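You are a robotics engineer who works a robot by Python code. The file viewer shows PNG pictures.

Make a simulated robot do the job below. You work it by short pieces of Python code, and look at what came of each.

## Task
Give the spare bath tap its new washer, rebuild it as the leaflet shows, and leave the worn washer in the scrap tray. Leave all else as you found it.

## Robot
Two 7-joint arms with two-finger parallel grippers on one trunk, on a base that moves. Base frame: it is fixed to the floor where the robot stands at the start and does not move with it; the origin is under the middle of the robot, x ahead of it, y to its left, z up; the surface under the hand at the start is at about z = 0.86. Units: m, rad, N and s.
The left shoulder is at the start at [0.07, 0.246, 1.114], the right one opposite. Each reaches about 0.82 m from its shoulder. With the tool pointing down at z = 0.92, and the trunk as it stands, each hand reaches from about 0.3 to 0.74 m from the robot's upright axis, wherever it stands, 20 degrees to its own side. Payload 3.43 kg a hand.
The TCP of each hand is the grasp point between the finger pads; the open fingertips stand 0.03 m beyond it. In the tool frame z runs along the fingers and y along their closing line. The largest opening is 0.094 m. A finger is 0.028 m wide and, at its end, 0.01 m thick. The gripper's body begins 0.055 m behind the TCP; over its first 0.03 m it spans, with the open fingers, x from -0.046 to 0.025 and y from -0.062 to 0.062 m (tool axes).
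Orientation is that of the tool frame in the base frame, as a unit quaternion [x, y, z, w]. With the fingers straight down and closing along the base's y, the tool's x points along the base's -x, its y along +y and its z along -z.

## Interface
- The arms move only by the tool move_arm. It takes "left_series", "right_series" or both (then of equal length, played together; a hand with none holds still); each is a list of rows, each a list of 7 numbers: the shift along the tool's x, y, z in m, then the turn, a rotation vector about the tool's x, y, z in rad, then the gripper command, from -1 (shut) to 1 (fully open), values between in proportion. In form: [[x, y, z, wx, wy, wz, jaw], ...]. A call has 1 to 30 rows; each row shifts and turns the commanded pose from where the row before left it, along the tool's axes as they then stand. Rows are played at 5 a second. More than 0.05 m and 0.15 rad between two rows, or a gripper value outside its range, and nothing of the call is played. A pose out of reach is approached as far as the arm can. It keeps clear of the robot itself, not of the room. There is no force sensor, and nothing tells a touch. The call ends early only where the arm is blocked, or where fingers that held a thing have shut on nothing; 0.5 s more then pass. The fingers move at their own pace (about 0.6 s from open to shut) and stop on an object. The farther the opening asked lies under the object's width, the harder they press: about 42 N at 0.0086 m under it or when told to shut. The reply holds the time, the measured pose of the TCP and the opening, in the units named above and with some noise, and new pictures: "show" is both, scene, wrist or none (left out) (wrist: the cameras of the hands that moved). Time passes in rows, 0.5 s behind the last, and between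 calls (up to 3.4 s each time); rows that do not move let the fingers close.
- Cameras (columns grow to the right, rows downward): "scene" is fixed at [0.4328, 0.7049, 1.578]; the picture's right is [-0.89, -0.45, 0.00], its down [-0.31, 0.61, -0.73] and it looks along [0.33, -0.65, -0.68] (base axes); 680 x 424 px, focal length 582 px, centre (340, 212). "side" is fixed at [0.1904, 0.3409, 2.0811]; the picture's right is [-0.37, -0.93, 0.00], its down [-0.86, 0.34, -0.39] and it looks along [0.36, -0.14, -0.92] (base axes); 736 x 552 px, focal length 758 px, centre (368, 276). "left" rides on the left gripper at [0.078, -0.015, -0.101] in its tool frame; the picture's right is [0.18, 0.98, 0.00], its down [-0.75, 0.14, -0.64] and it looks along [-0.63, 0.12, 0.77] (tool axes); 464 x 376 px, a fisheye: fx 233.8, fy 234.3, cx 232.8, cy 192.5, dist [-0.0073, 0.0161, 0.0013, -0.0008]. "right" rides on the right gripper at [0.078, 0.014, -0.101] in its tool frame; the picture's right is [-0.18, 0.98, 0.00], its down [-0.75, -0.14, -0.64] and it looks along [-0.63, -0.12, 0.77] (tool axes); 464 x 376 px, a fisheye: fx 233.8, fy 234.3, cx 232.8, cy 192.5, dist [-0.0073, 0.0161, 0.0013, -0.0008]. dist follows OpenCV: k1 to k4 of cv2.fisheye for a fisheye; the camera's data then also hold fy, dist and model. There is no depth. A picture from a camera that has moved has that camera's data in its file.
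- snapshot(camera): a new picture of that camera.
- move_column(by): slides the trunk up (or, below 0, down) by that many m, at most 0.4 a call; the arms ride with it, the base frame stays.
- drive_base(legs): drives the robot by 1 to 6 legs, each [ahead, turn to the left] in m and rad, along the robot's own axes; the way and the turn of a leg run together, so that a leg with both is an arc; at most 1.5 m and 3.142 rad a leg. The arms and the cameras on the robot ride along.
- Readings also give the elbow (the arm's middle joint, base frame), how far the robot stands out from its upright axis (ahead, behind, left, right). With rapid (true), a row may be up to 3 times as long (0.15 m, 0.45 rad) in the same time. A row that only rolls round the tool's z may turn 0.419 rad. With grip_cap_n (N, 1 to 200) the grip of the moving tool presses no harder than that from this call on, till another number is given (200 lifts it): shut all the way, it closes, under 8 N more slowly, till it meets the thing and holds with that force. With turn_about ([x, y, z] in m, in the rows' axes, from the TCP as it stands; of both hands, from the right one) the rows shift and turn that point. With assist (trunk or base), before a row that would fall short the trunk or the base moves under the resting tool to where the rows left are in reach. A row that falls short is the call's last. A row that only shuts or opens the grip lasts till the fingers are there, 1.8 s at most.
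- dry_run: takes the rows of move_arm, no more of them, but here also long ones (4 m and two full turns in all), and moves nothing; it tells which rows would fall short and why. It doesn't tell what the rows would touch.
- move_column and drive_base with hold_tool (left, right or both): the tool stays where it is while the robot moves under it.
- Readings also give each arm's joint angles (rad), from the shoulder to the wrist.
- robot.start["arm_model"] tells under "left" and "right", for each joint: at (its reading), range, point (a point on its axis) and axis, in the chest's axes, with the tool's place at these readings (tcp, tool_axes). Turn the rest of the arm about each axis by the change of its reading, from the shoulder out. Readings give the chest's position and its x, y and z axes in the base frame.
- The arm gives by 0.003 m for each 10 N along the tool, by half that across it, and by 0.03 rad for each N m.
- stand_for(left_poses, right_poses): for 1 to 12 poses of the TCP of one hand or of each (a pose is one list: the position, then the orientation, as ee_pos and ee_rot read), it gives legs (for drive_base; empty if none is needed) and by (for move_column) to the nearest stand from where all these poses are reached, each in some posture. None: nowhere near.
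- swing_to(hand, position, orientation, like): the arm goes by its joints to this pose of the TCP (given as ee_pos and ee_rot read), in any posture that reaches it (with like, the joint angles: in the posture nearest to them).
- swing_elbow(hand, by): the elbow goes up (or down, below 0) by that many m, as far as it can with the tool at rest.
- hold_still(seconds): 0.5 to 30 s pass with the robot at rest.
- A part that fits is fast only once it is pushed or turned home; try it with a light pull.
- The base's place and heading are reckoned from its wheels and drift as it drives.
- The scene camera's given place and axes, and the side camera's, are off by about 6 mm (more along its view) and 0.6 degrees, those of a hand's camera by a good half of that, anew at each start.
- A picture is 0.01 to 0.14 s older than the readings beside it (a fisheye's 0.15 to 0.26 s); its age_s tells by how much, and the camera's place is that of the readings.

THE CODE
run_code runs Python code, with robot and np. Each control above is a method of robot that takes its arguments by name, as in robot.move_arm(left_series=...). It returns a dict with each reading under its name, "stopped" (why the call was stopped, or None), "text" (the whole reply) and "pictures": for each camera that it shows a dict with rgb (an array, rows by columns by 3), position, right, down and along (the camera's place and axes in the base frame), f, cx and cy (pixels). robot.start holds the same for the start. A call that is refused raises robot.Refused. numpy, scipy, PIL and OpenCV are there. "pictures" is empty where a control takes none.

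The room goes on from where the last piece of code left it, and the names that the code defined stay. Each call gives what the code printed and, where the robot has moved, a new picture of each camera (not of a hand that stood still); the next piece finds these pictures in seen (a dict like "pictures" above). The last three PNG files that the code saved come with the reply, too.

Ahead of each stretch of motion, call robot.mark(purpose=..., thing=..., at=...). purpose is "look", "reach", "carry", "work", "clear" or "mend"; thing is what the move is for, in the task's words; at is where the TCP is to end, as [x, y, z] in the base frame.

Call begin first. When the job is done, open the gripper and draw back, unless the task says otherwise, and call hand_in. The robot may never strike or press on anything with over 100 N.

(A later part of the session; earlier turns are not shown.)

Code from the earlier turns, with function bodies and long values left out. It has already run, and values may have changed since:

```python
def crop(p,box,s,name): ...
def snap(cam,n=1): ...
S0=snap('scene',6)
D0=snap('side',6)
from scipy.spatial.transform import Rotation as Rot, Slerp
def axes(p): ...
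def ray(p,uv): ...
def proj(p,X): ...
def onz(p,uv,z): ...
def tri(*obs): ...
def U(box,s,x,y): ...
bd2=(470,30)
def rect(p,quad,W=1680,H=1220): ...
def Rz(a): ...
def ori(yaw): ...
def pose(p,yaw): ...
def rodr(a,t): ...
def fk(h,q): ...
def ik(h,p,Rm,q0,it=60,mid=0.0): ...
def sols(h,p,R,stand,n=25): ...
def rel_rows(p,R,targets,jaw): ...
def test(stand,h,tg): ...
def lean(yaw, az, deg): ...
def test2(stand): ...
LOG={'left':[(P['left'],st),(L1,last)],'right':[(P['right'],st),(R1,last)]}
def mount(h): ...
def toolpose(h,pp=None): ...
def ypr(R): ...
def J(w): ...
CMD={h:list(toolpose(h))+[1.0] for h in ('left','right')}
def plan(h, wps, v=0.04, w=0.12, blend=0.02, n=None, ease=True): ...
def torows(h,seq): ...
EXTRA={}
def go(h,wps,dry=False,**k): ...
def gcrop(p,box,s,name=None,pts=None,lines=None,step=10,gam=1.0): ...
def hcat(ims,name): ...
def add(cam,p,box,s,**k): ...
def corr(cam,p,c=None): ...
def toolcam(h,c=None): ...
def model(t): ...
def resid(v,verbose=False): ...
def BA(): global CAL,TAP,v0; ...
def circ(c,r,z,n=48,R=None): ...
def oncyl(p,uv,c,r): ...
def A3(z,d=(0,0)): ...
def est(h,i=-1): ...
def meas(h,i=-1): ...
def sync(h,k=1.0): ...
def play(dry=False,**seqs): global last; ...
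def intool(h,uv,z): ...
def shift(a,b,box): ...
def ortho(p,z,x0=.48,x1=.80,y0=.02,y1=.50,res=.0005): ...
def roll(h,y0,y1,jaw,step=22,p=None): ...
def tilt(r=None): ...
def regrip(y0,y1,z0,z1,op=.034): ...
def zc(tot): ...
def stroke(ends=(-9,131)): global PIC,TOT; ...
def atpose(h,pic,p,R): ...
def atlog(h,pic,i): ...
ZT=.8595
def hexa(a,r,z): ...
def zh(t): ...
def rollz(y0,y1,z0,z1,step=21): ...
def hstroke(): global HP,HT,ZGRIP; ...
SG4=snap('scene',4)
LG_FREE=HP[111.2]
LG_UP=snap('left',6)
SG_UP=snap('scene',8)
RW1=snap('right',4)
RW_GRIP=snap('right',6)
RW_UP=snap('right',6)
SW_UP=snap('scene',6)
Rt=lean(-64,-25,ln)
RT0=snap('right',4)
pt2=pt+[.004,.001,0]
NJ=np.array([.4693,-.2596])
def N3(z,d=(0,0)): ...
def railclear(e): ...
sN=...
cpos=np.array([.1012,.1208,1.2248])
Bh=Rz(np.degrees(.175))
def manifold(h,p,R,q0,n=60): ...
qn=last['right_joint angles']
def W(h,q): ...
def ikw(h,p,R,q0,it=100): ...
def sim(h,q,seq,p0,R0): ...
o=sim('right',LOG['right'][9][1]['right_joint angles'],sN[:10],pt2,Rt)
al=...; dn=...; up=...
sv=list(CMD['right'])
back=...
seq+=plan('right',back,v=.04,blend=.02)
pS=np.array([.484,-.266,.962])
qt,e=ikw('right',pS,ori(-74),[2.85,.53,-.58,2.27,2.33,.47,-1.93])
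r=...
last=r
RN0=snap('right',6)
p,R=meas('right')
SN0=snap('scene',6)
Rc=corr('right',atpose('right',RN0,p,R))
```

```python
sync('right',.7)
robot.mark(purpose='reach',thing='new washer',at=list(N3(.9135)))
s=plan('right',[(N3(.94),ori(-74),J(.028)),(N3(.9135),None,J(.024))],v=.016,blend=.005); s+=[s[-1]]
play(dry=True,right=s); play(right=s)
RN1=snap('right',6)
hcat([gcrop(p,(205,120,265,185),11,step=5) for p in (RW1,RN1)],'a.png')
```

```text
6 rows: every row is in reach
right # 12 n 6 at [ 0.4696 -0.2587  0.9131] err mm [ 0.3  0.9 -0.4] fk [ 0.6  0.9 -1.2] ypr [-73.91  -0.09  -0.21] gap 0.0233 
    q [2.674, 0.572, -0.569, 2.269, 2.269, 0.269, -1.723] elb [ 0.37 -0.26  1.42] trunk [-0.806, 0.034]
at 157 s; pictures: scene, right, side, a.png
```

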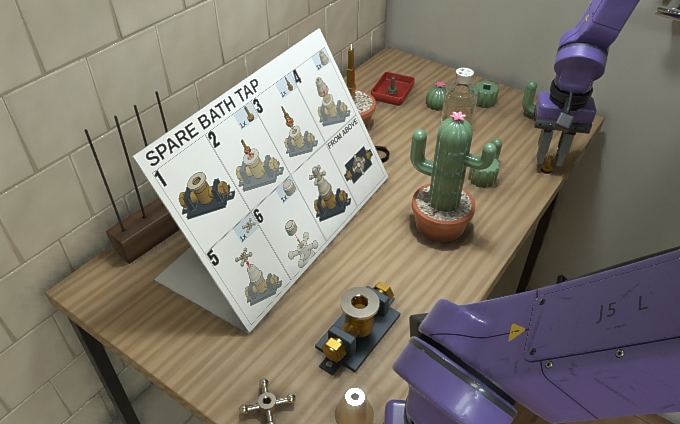

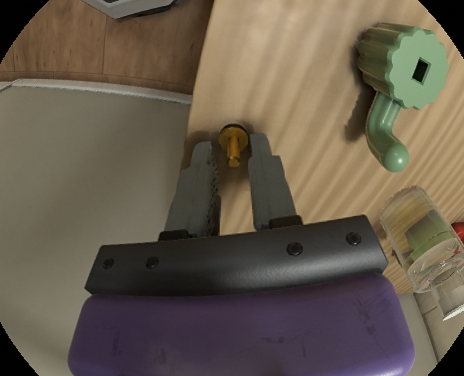

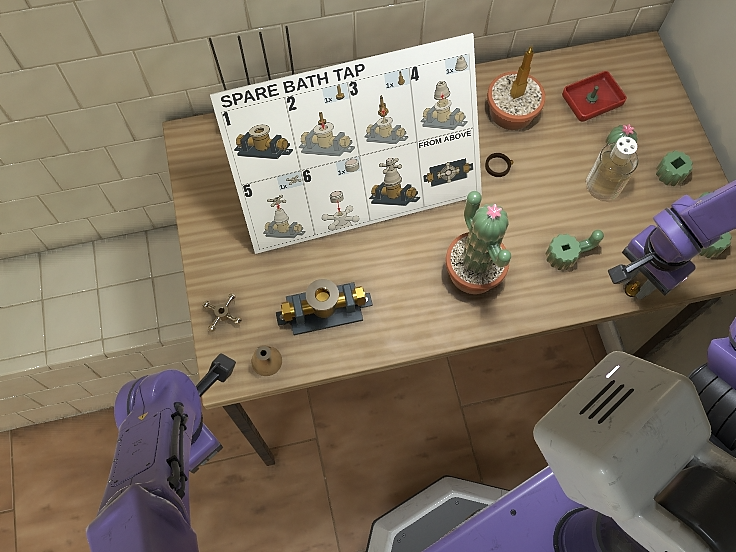

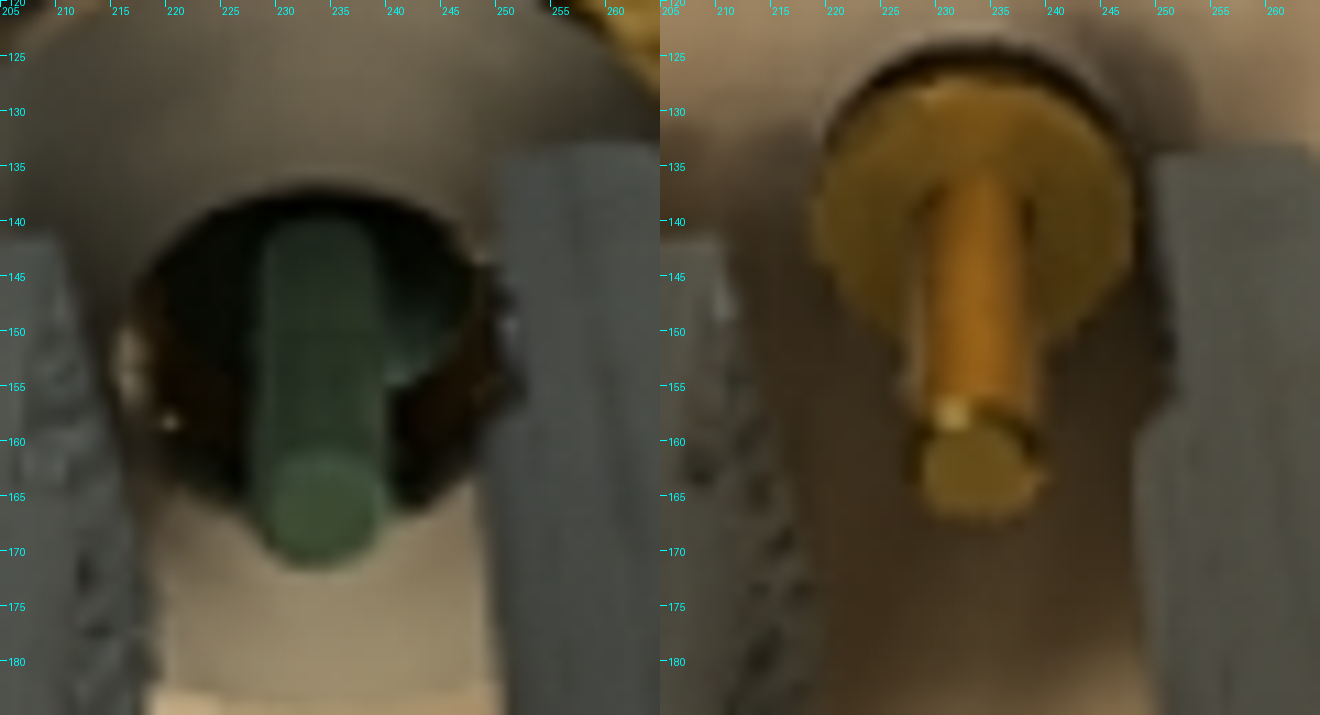

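```python
print('worn top',intool('right',(233.7,167.3),.9625-.945))
for L in (.034,.035,.036): print('new top',L,intool('right',(233.8,162.6),.9133-ZT-L))
print('new disc',intool('right',(233.6,140.3),.9133-ZT-.007), 'rubber edge',intool('right',(233.6,124),.9133-ZT))
print('worn rubber edge',intool('right',(233.6,128),.0535))
print(tri((corr('right',atlog('right',RN0,11)),(216,121.8)),(corr('right',atlog('right',RN1,12)),(233.8,162.6)),(corr('scene',S0),(550.4,155.6)),(corr('side',D0),U(bd2,4.5,754,1138))))
hcat([gcrop(p,(210,115,260,175),10,step=5,gam=.75) for p in (RT0,RW_UP,RN1)],'a.png')
```

```text
worn top [-0.0007 -0.0002  0.0175]
new top 0.034 [0.0012 0.0002 0.0198]
new top 0.035 [0.0018 0.0004 0.0188]
new top 0.036 [0.0025 0.0005 0.0178]
new disc [0.0028 0.0003 0.0468] rubber edge [0.0123 0.0021 0.0538]
worn rubber edge [0.0093 0.0015 0.0535]
(array([ 0.4694, -0.2595,  0.8925]), array([0.0009, 0.0012, 0.0003, 0.0002]))
at 157 s; pictures: a.png
```

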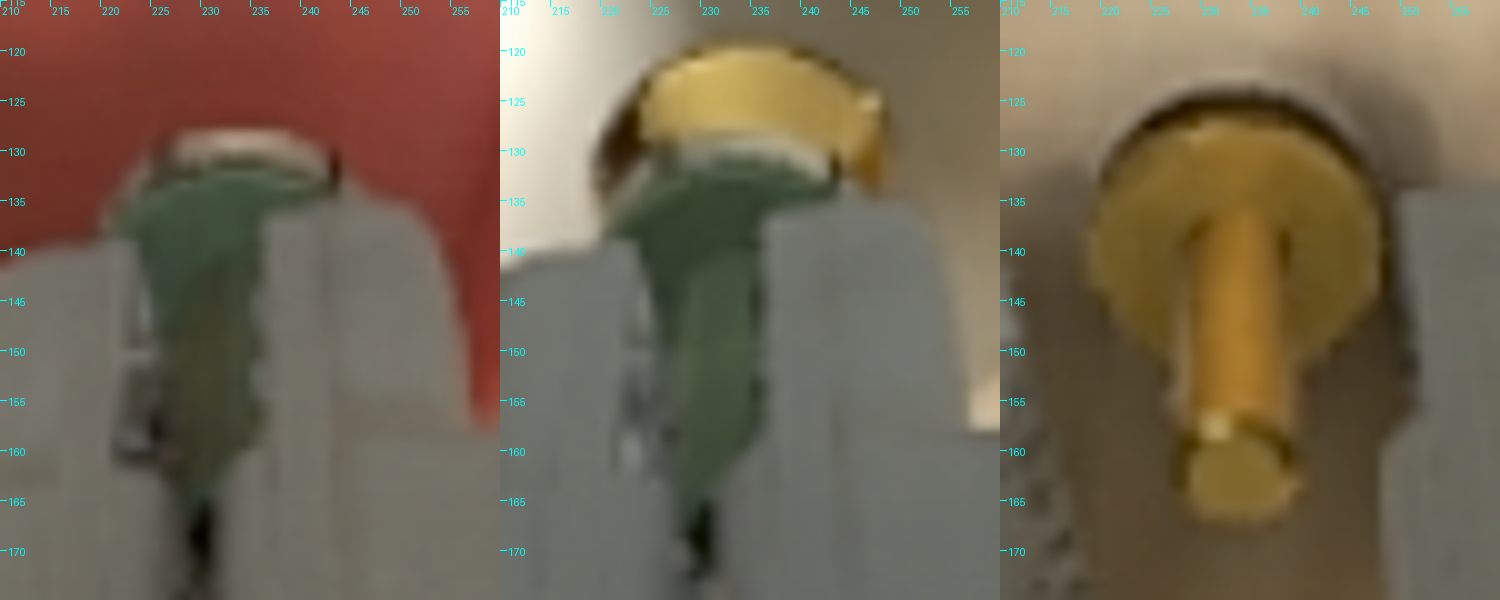

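```python
EXTRA['grip_cap_n']=18
play(right=[(N3(.9135),ori(-74),-1.)]); RN_GRIP=snap('right',4)
back=[(N3(.955),None,-1),((.555,-.268,1.012),ori(-70),None),((.64,-.235,1.11),ori(-60),None),((.67,-.13,1.19),ori(-48),None),((.66,.06,1.195),ori(-30),None),((.636,.21,1.14),ori(-18),None),(A3(1.06),None,None),(A3(.999),None,None)]
s=plan('right',back,v=.04,blend=.02)
o=sim('right',last['right_joint angles'],s,N3(.9135),ori(-74)); print(min(railclear(x[2]) for x in o),max(x[1][0] for x in o))
play(dry=True,right=s)
assert .005<last['right_finger_gap']<.009
robot.mark(purpose='carry',thing='new washer',at=list(A3(.9625)))
play(right=s+[s[-1]]); print(tilt())
RN_UP=snap('right',6); SN_UP=snap('scene',8)
hcat([gcrop(p,(195,95,275,175),9,step=5) for p in (RW_UP,RN_UP)],'a.png')
hcat([gcrop(p,(335,270,385,322),15,step=5) for p in (SW_UP,SN_UP)],'b.png')
```

```text
right # 13 n 1 at [ 0.469  -0.2587  0.9127] err mm [-0.3  0.9 -0.8] fk [-0.5  1.4 -1.8] ypr [-73.89  -0.05  -0.21] gap 0.0067 
    q [2.672, 0.572, -0.569, 2.271, 2.267, 0.267, -1.721] elb [ 0.37 -0.26  1.42] trunk [-0.806, 0.034]
0.36816328166562967 2.9133596598653027
25 rows: every row is in reach
right # 14 n 26 at [0.6316 0.2471 0.996 ] err mm [ 0.5  1.5 -3. ] fk [-0.6  0.4 -4.3] ypr [-17.89  -0.05  -0.27] gap 0.0067 
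    q [2.073, -0.188, 0.651, 1.194, 2.238, 1.201, -2.162] elb [0.45 0.01 1.34] trunk [-0.806, 0.034]
1.5
at 164 s; pictures: scene, right, side, a.png, b.png
```

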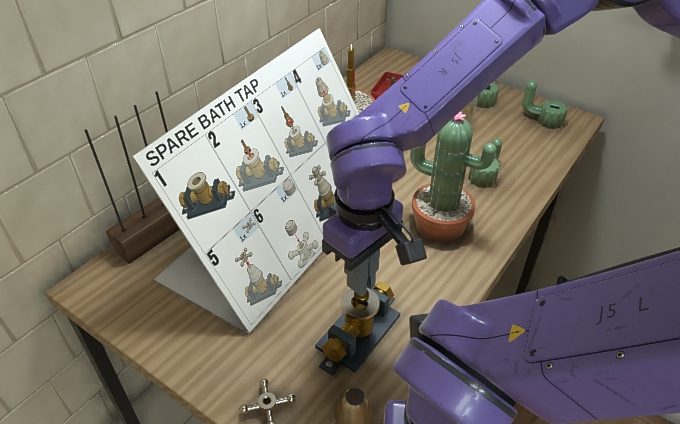

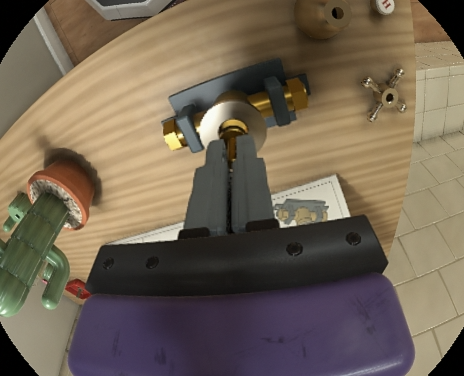

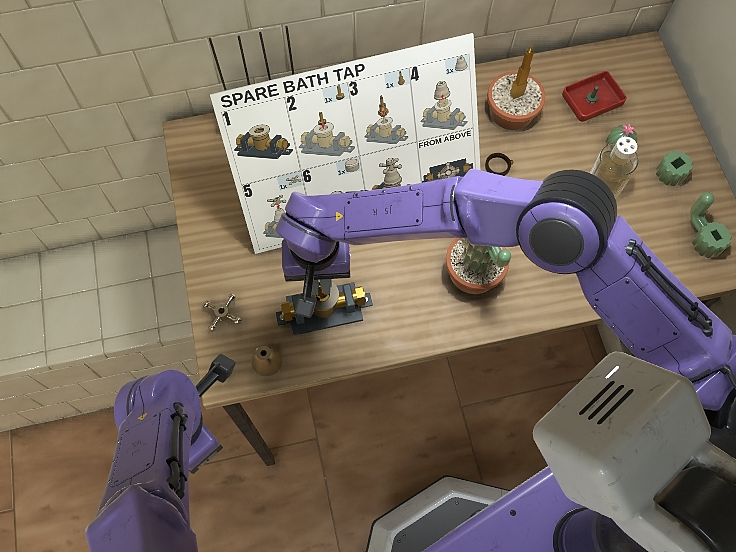

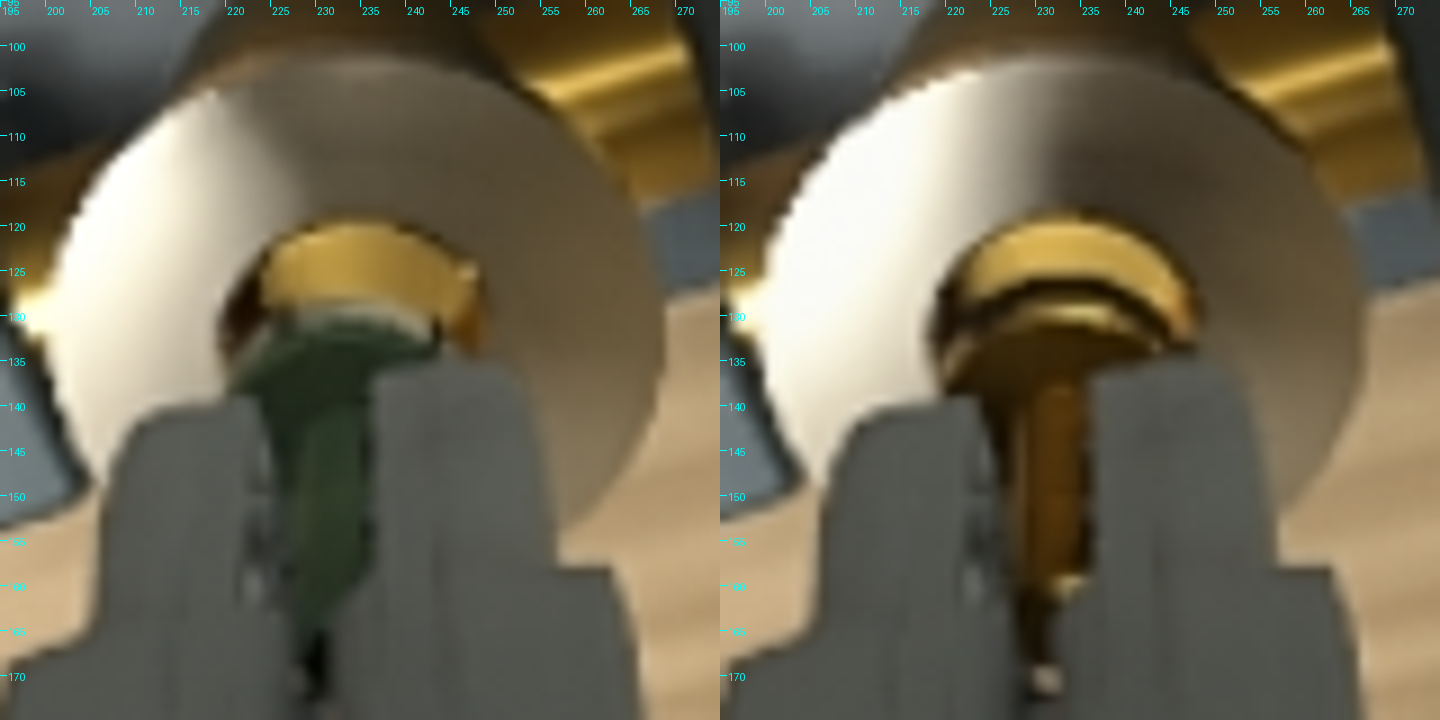

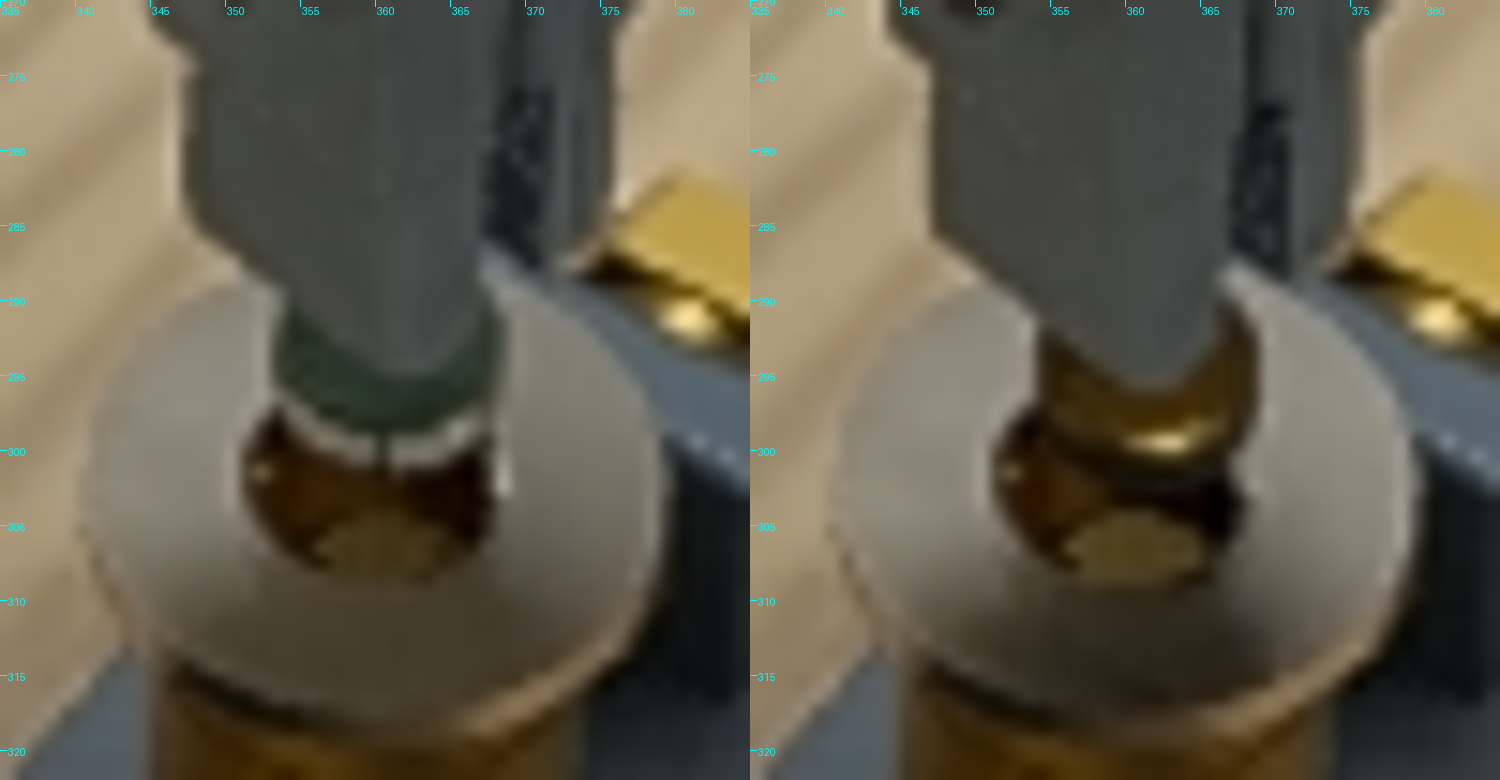

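```python
def jac(p,X):
    return np.stack([(proj(p,X+1e-4*e)-proj(p,X))/.1 for e in np.eye(3)],1)  # px per mm
Rc=corr('right',atlog('right',RW_UP,6)); Sc=corr('scene',S0)
for nm,b in dict(flange=(196,98,272,118),nutR=(160,105,205,152),nutL=(262,60,315,125),handle=(362,65,412,125),leaf=(275,175,350,215)).items(): print(nm,shift(RW_UP,RN_UP,b))
Jb=jac(Rc,A3(.929)); Jd=jac(Rc,A3(.943,(-.01,.003))); Js=jac(Sc,A3(.947))
t=np.r_[np.linalg.solve(-Jb[:,:2],[-1.45,-.35]),0]; print('hand shift',t,'finger px',Js@t)
A=np.r_[Jd,Js]; b=np.r_[np.array([-.1,-2.0])+Jd@t,[.75,1.25]]
d=np.linalg.lstsq(A,b,rcond=None)[0]; print('disc shift',d,A@d-b,'in hand',d-t)
print([ (meas('right',i)[0],ypr(meas('right',i)[1]).round(2)) for i in (4,5,6,14)])
```

```text
flange (array([-0.3155, -0.7262]), 0.899)
nutR (array([-0.7104, -0.6899]), 0.992)
nutL (array([-1.6626,  0.0979]), 0.993)
handle (array([-1.8257,  0.4045]), 0.978)
leaf (array([-1.8766, -0.5588]), 0.983)
hand shift [0.8216 0.8568 0.    ] finger px [-0.8114  0.2255]
disc shift [-1.2125  1.8219  0.8843] [-0.121  -0.3268 -0.5077 -0.4111] in hand [-2.0341  0.9652  0.8843]
[(array([0.6316, 0.2452, 0.9626]), array([-18.19,  -0.03,  -0.19])), (array([0.6305, 0.2451, 0.9626]), array([-18.11,  -0.  ,  -0.2 ])), (array([0.6312, 0.2446, 0.996 ]), array([-18.19,   0.01,  -0.2 ])), (array([0.6316, 0.2471, 0.996 ]), array([-17.89,  -0.05,  -0.27]))]
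at 164 s; pictures: none, as the robot has not moved
```

```python
c=CMD['right']; c[0]=np.array([c[0][0],c[0][1],.996]); c[1]=meas('right')[1]; RJ=c[1]
DJ=(.0011,-.0012)
play(right=[(A3(z,DJ),RJ,-1.) for z in (.992,.987,.983,.979,.975)]); print(tilt())
RN2=snap('right',4); SN2=snap('scene',4)
print(shift(RN_UP,RN2,(225,140,237,166)))
hcat([gcrop(RN2,(195,95,275,175),8,step=5,gam=.7),gcrop(SN2,(335,275,385,327),12,step=5)],'a.png')
```

```text
right # 15 n 5 at [0.6323 0.2453 0.9748] err mm [ 0.1  0.9 -0.2] fk [-0.5  1.2 -0.8] ypr [-17.89  -0.    -0.3 ] gap 0.0067 
    q [2.026, -0.194, 0.641, 1.178, 2.224, 1.169, -2.147] elb [0.46 0.01 1.33] trunk [-0.806, 0.034]
3.5
(array([ 0.0514, -0.0312]), 0.904)
at 166 s; pictures: scene, right, side, a.png
```

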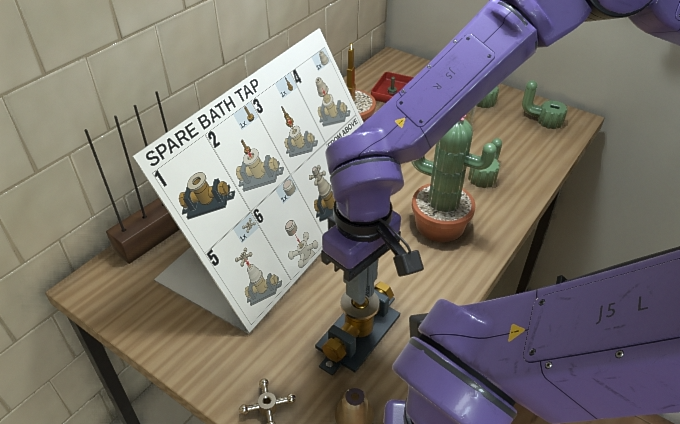

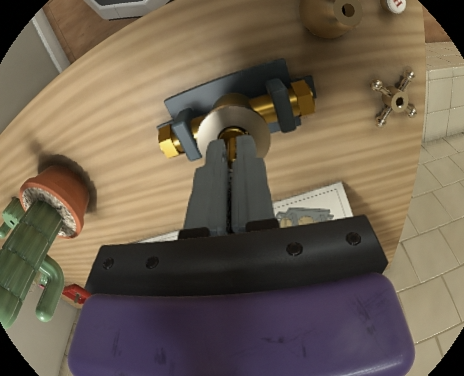

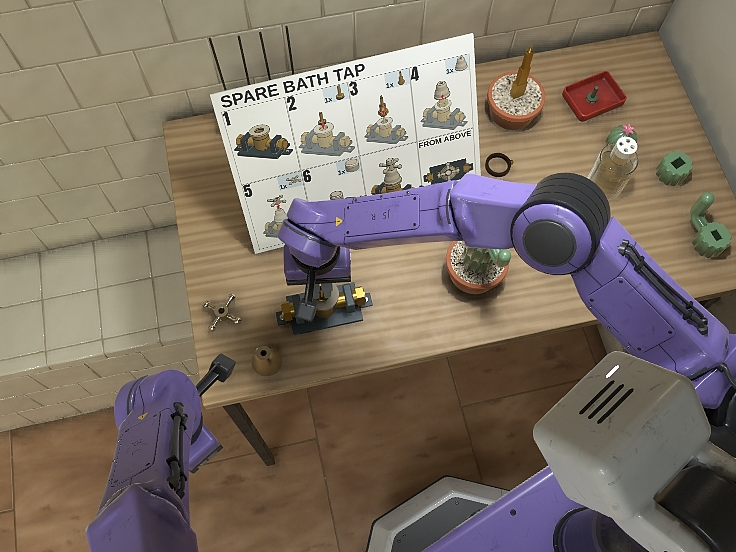

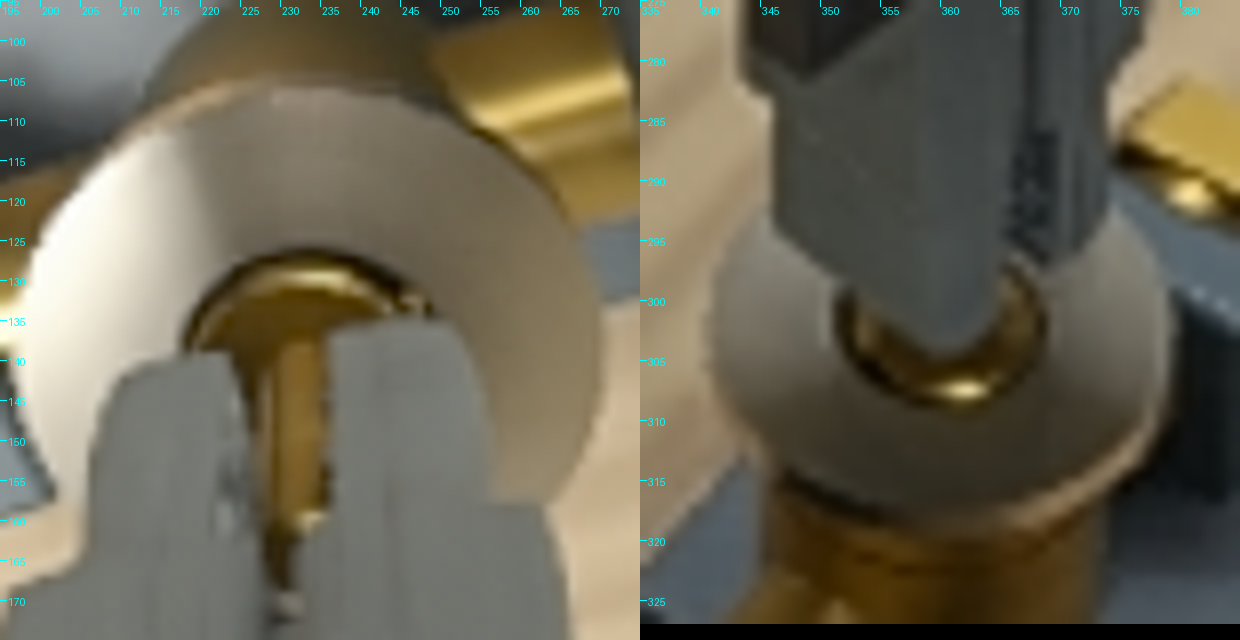

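```python
DJ=(.0014,-.0012)
play(right=[(A3(z,DJ),RJ,-1.) for z in (.970,.966,.963,.9612,.9612)]); print(tilt())
RN3=snap('right',4); print(shift(RN_UP,RN3,(225,146,237,168)))
hcat([gcrop(p,(195,105,275,185),8,step=5,gam=.7) for p in (RW_GRIP,RN3)],'a.png')
```

```text
right # 16 n 5 at [0.6332 0.2459 0.9627] err mm [0.7 1.5 1.5] fk [0.3 1.4 0.7] ypr [-17.92  -0.24  -0.23] gap 0.0067 
    q [1.997, -0.199, 0.635, 1.166, 2.213, 1.148, -2.133] elb [0.46 0.01 1.32] trunk [-0.806, 0.034]
0.5
(array([-0.0163, -0.1547]), 0.839)
at 167 s; pictures: scene, right, side, a.png
```

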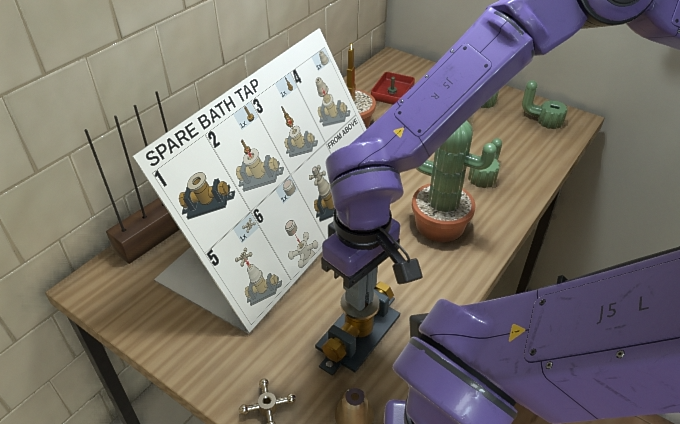

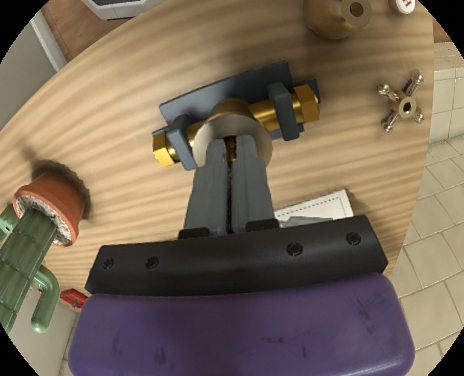

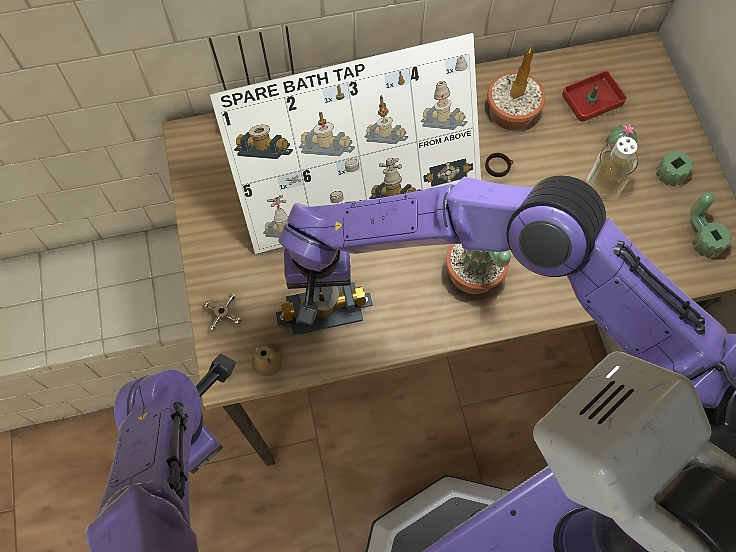

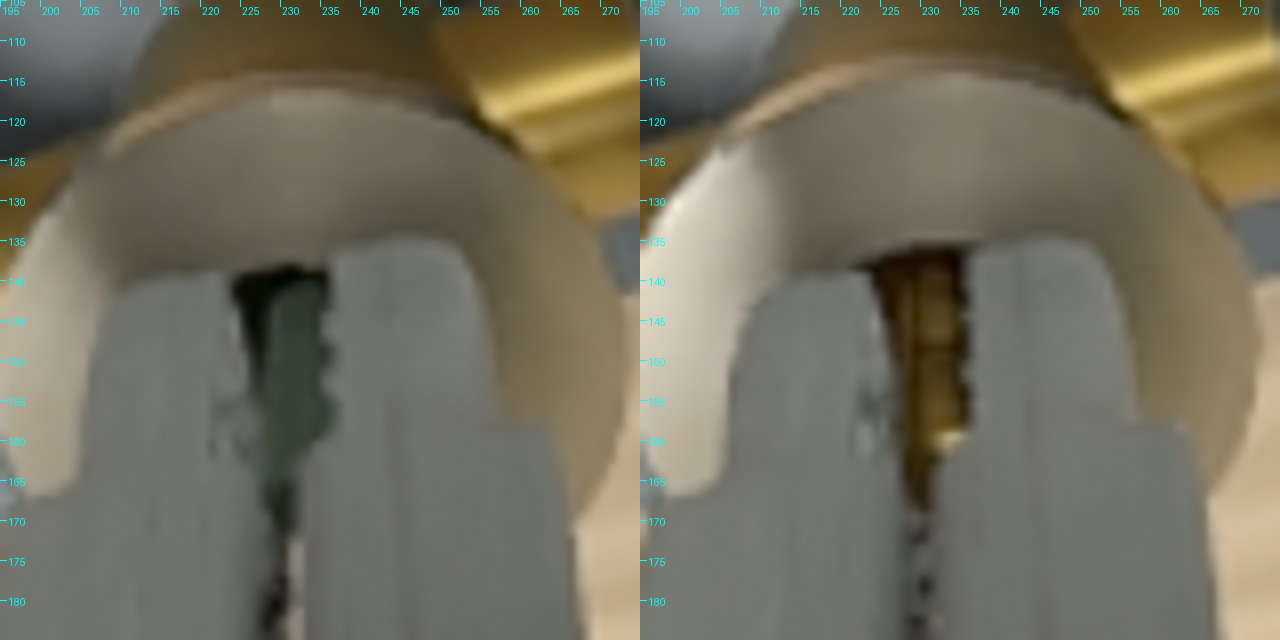

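```python
robot.mark(purpose='clear',thing='new washer',at=[.62,-.02,1.235])
DJ=(.0014,-.0015)
play(right=[(A3(.9622,DJ),RJ,-1.),(A3(.9622,DJ),RJ,J(.024)),(A3(.9622,DJ),RJ,J(.024))])
RN4=snap('right',6)
hcat([gcrop(p,(205,120,265,185),10,step=5,gam=.7) for p in (RW1,RN4)],'a.png')
```

```text
right # 17 n 3 at [0.6322 0.245  0.9621] err mm [-0.3  0.9 -0.1] fk [-0.4  0.3 -0.6] ypr [-18.    -0.22  -0.25] gap 0.0237 
    q [2.0, -0.195, 0.635, 1.175, 2.213, 1.143, -2.128] elb [0.46 0.01 1.32] trunk [-0.806, 0.034]
at 168 s; pictures: scene, right, side, a.png
```

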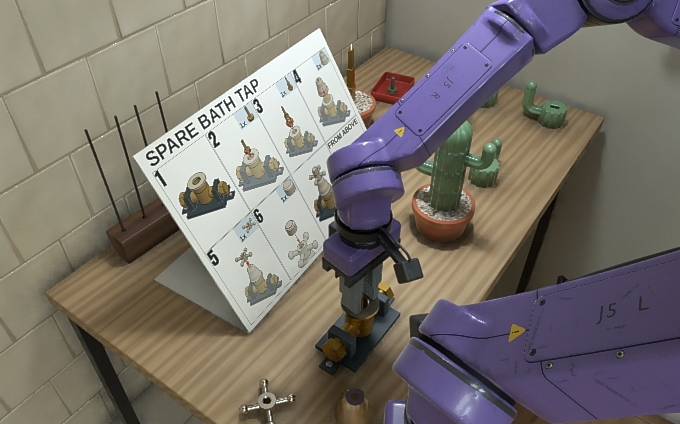

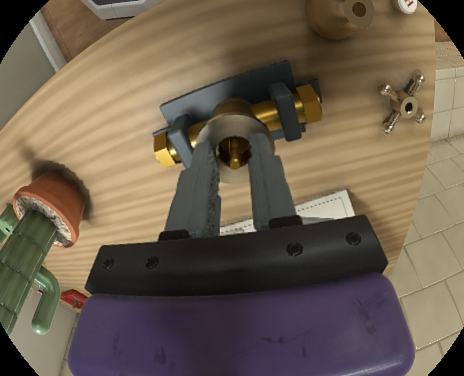

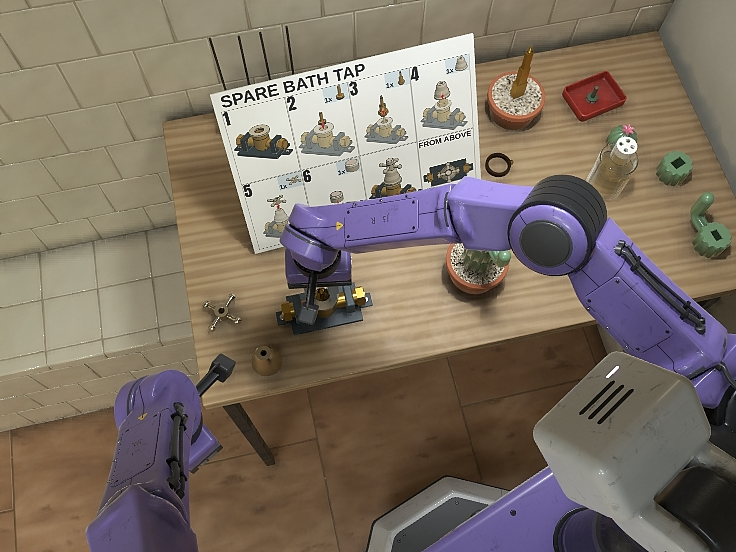

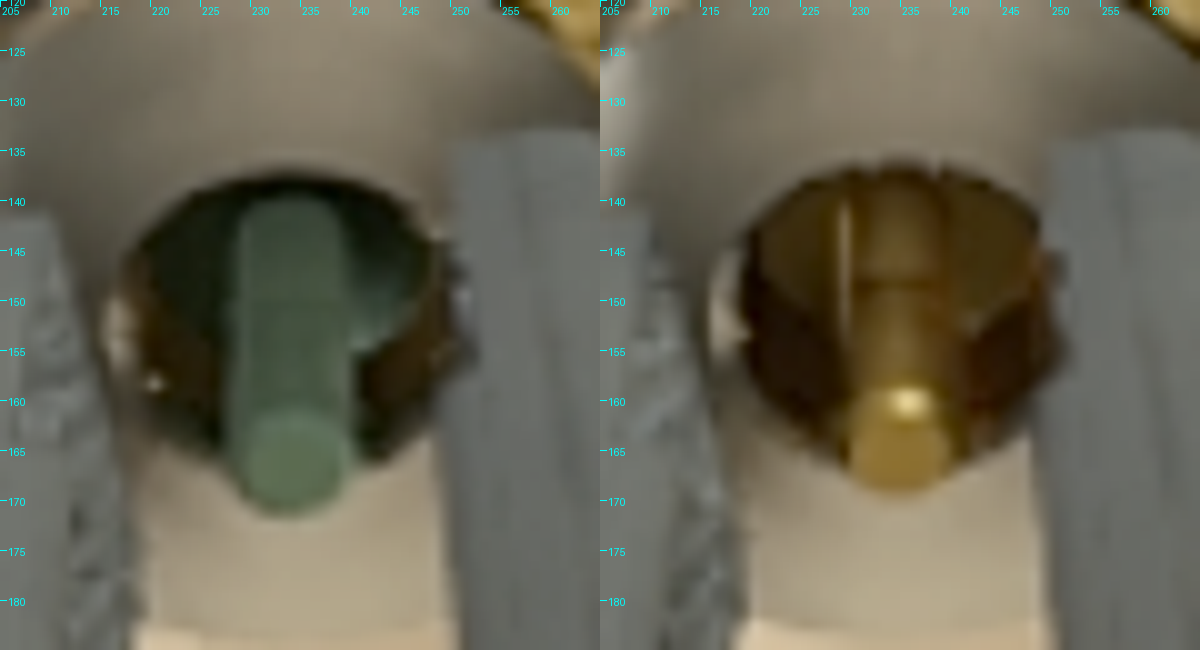

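```python
sr_=plan('right',[(A3(1.06,DJ),None,J(.03)),((.632,.185,1.18),ori(-18),J(.04)),((.63,-.02,1.23),ori(-22),J(.04))],v=.04,blend=.02)
sl_=[tuple(CMD['left'])]*5+plan('left',[(A3(1.04,(-.005,.01)),None,-1),(A3(1.015),None,-1)],v=.04,blend=.012); sl_+=[sl_[-1]]
o=sim('right',last['right_joint angles'],sr_,CMD['right'][0],CMD['right'][1]); print(o[-1][1].round(2),o[-1][2].round(2))
play(dry=True,left=sl_,right=sr_)
robot.mark(purpose='carry',thing='headgear of the spare bath tap',at=list(A3(.967)))
EXTRA['grip_cap_n']=200
play(left=sl_,right=sr_); print(tilt())
LG_B=snap('left',6); SG_B=snap('scene',8)
for nm,b in dict(flange=(200,90,266,113),nutR=(245,38,298,100),part=(210,150,252,238),handle=(112,160,165,210),leaf=(20,25,130,110)).items(): print(nm,shift(LG_UP,LG_B,b))
print('scene',shift(SG_UP,SG_B,(336,250,388,286)))
hcat([gcrop(p,(195,85,270,160),9,step=5) for p in (LG_UP,LG_B)],'a.png')
hcat([gcrop(p,(335,265,385,322),13,step=5) for p in (SG_UP,SG_B)],'b.png')
```

```text
[ 2.78  0.45  0.45  1.65  2.09  1.63 -2.62] [ 0.35 -0.2   1.46]
16 rows: every row is in reach
left # 62 n 16 at [0.6303 0.2442 1.0158] err mm [-0.8 -1.4  0.8] fk [ 0.2 -1.1  0. ] ypr [111.35  -0.14  -0.08] gap 0.0296 
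    q [2.279, -0.201, 0.417, 1.379, 0.047, -1.065, 2.625] elb [0.37 0.35 1.39] trunk [-0.806, 0.034]
right # 18 n 16 at [ 0.6303 -0.0192  1.2307] err mm [0.3 0.8 0.7] fk [-0.1  0.6 -0.9] ypr [-22.08   0.16  -0.08] gap 0.039 
    q [2.759, 0.478, 0.487, 1.646, 2.047, 1.655, -2.604] elb [ 0.35 -0.2   1.46] trunk [-0.806, 0.034]
2.0
flange (array([-1.2943, -0.1074]), 0.99)
nutR (array([-1.8126,  0.4052]), 0.994)
part (array([-0.0201, -0.5963]), 0.984)
handle (array([ 0.2384, -0.8103]), 0.974)
leaf (array([0.7887, 0.401 ]), 0.984)
scene (array([ 0.9312, -1.3998]), 0.983)
at 171 s; pictures: scene, right, left, side, a.png, b.png
```

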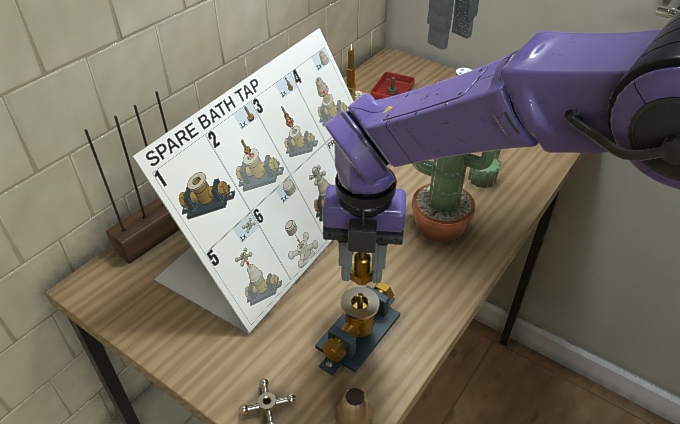

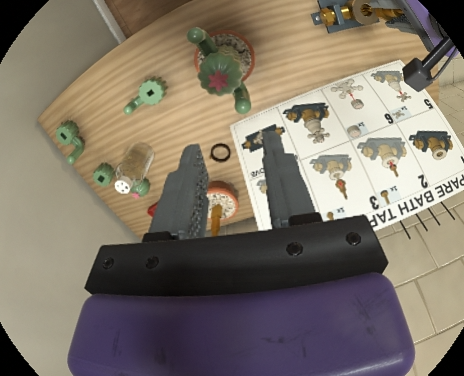

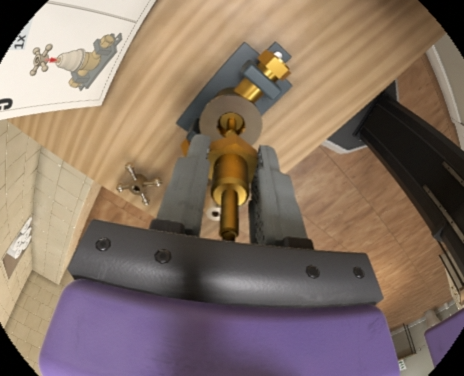

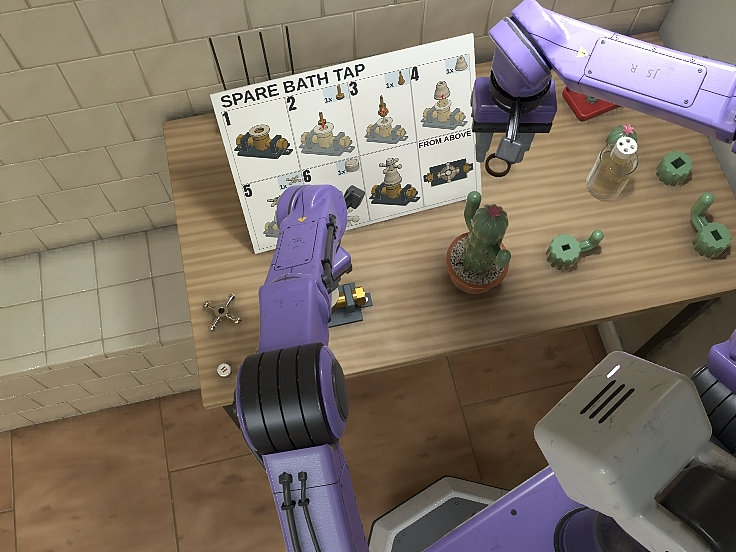

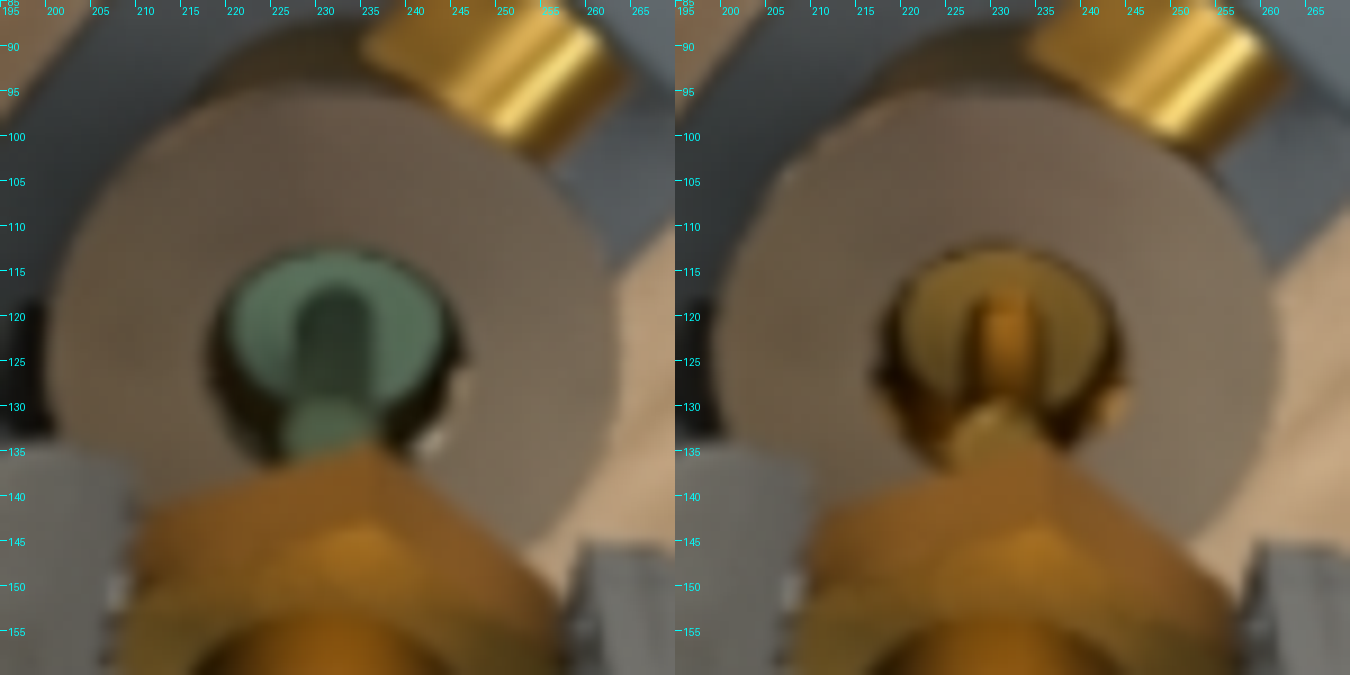

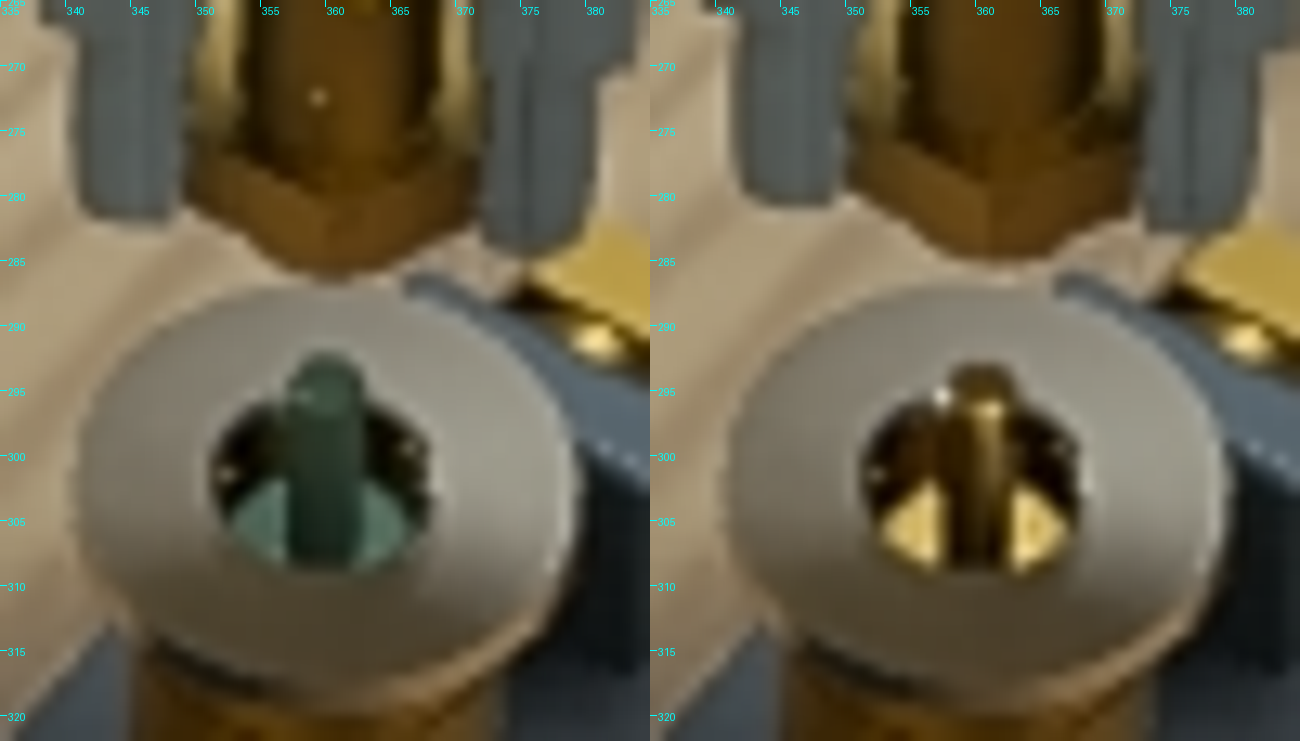

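```python
Lc=corr('left',atlog('left',LG_UP,60)); Sc=corr('scene',S0)
A=np.r_[-jac(Lc,A3(.929))*.5,jac(Sc,A3(.99)),np.eye(3)*.3]; dm=(meas('left',62)[0]-meas('left',60)[0])*1e3
b=np.r_[np.array([-1.3,-.1])*.5,[.93,-1.40],dm*.3]; d=np.linalg.lstsq(A,b,rcond=None)[0]; print(dm,d,A@d-b)
CMD['left'][0]=CMD['left'][0]+d*1e-3
bias=(-.0006,.0002)
R_=ori(111.2)
play(left=[(A3(z,bias),R_,-1.) for z in (1.008,1.001,.996,.992,.988,.984,.980)]); print(tilt())
SG_C=snap('scene',4); LG_C=snap('left',4)
if tilt()>-2 and meas('left')[0][2]<.9815:
    play(left=[(A3(z,(-.0003,0)),R_,-1.) for z in (.976,.973,.9705)]); print(tilt())
SG_D=snap('scene',4); LG_D=snap('left',4)
print('vs free',shift(SG4,SG_D,(336,275,388,309)),shift(LG_FREE,LG_D,(195,105,270,135)))
hcat([gcrop(p,(335,270,385,327),10,step=5) for p in (SG_C,SG_D,SG4)],'b.png')
```

```text
[-0.9406 -1.3447  0.9611] [-0.6682 -1.2924  1.6456] [-0.0745  0.0744 -0.0212  0.088   0.0817  0.0157  0.2054]
left # 63 n 7 at [0.6306 0.2462 0.9799] err mm [ 0.1  0.4 -0.1] fk [ 0.8  0.6 -0.6] ypr [111.38  -0.1   -0.06] gap 0.0296 
    q [2.208, -0.225, 0.384, 1.367, 0.024, -0.988, 2.599] elb [0.38 0.34 1.37] trunk [-0.806, 0.034]
3.0
left # 64 n 3 at [0.6312 0.2453 0.9692] err mm [ 0.4 -0.3 -1.3] fk [ 0.6  0.1 -1.7] ypr [111.38  -0.06  -0.11] gap 0.0296 
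    q [2.183, -0.234, 0.375, 1.356, 0.021, -0.972, 2.594] elb [0.38 0.34 1.36] trunk [-0.806, 0.034]
3.0
vs free (array([-0.0134, -0.497 ]), 0.99) (array([1.0673, 0.4031]), 0.988)
at 174 s; pictures: scene, left, side, b.png
```

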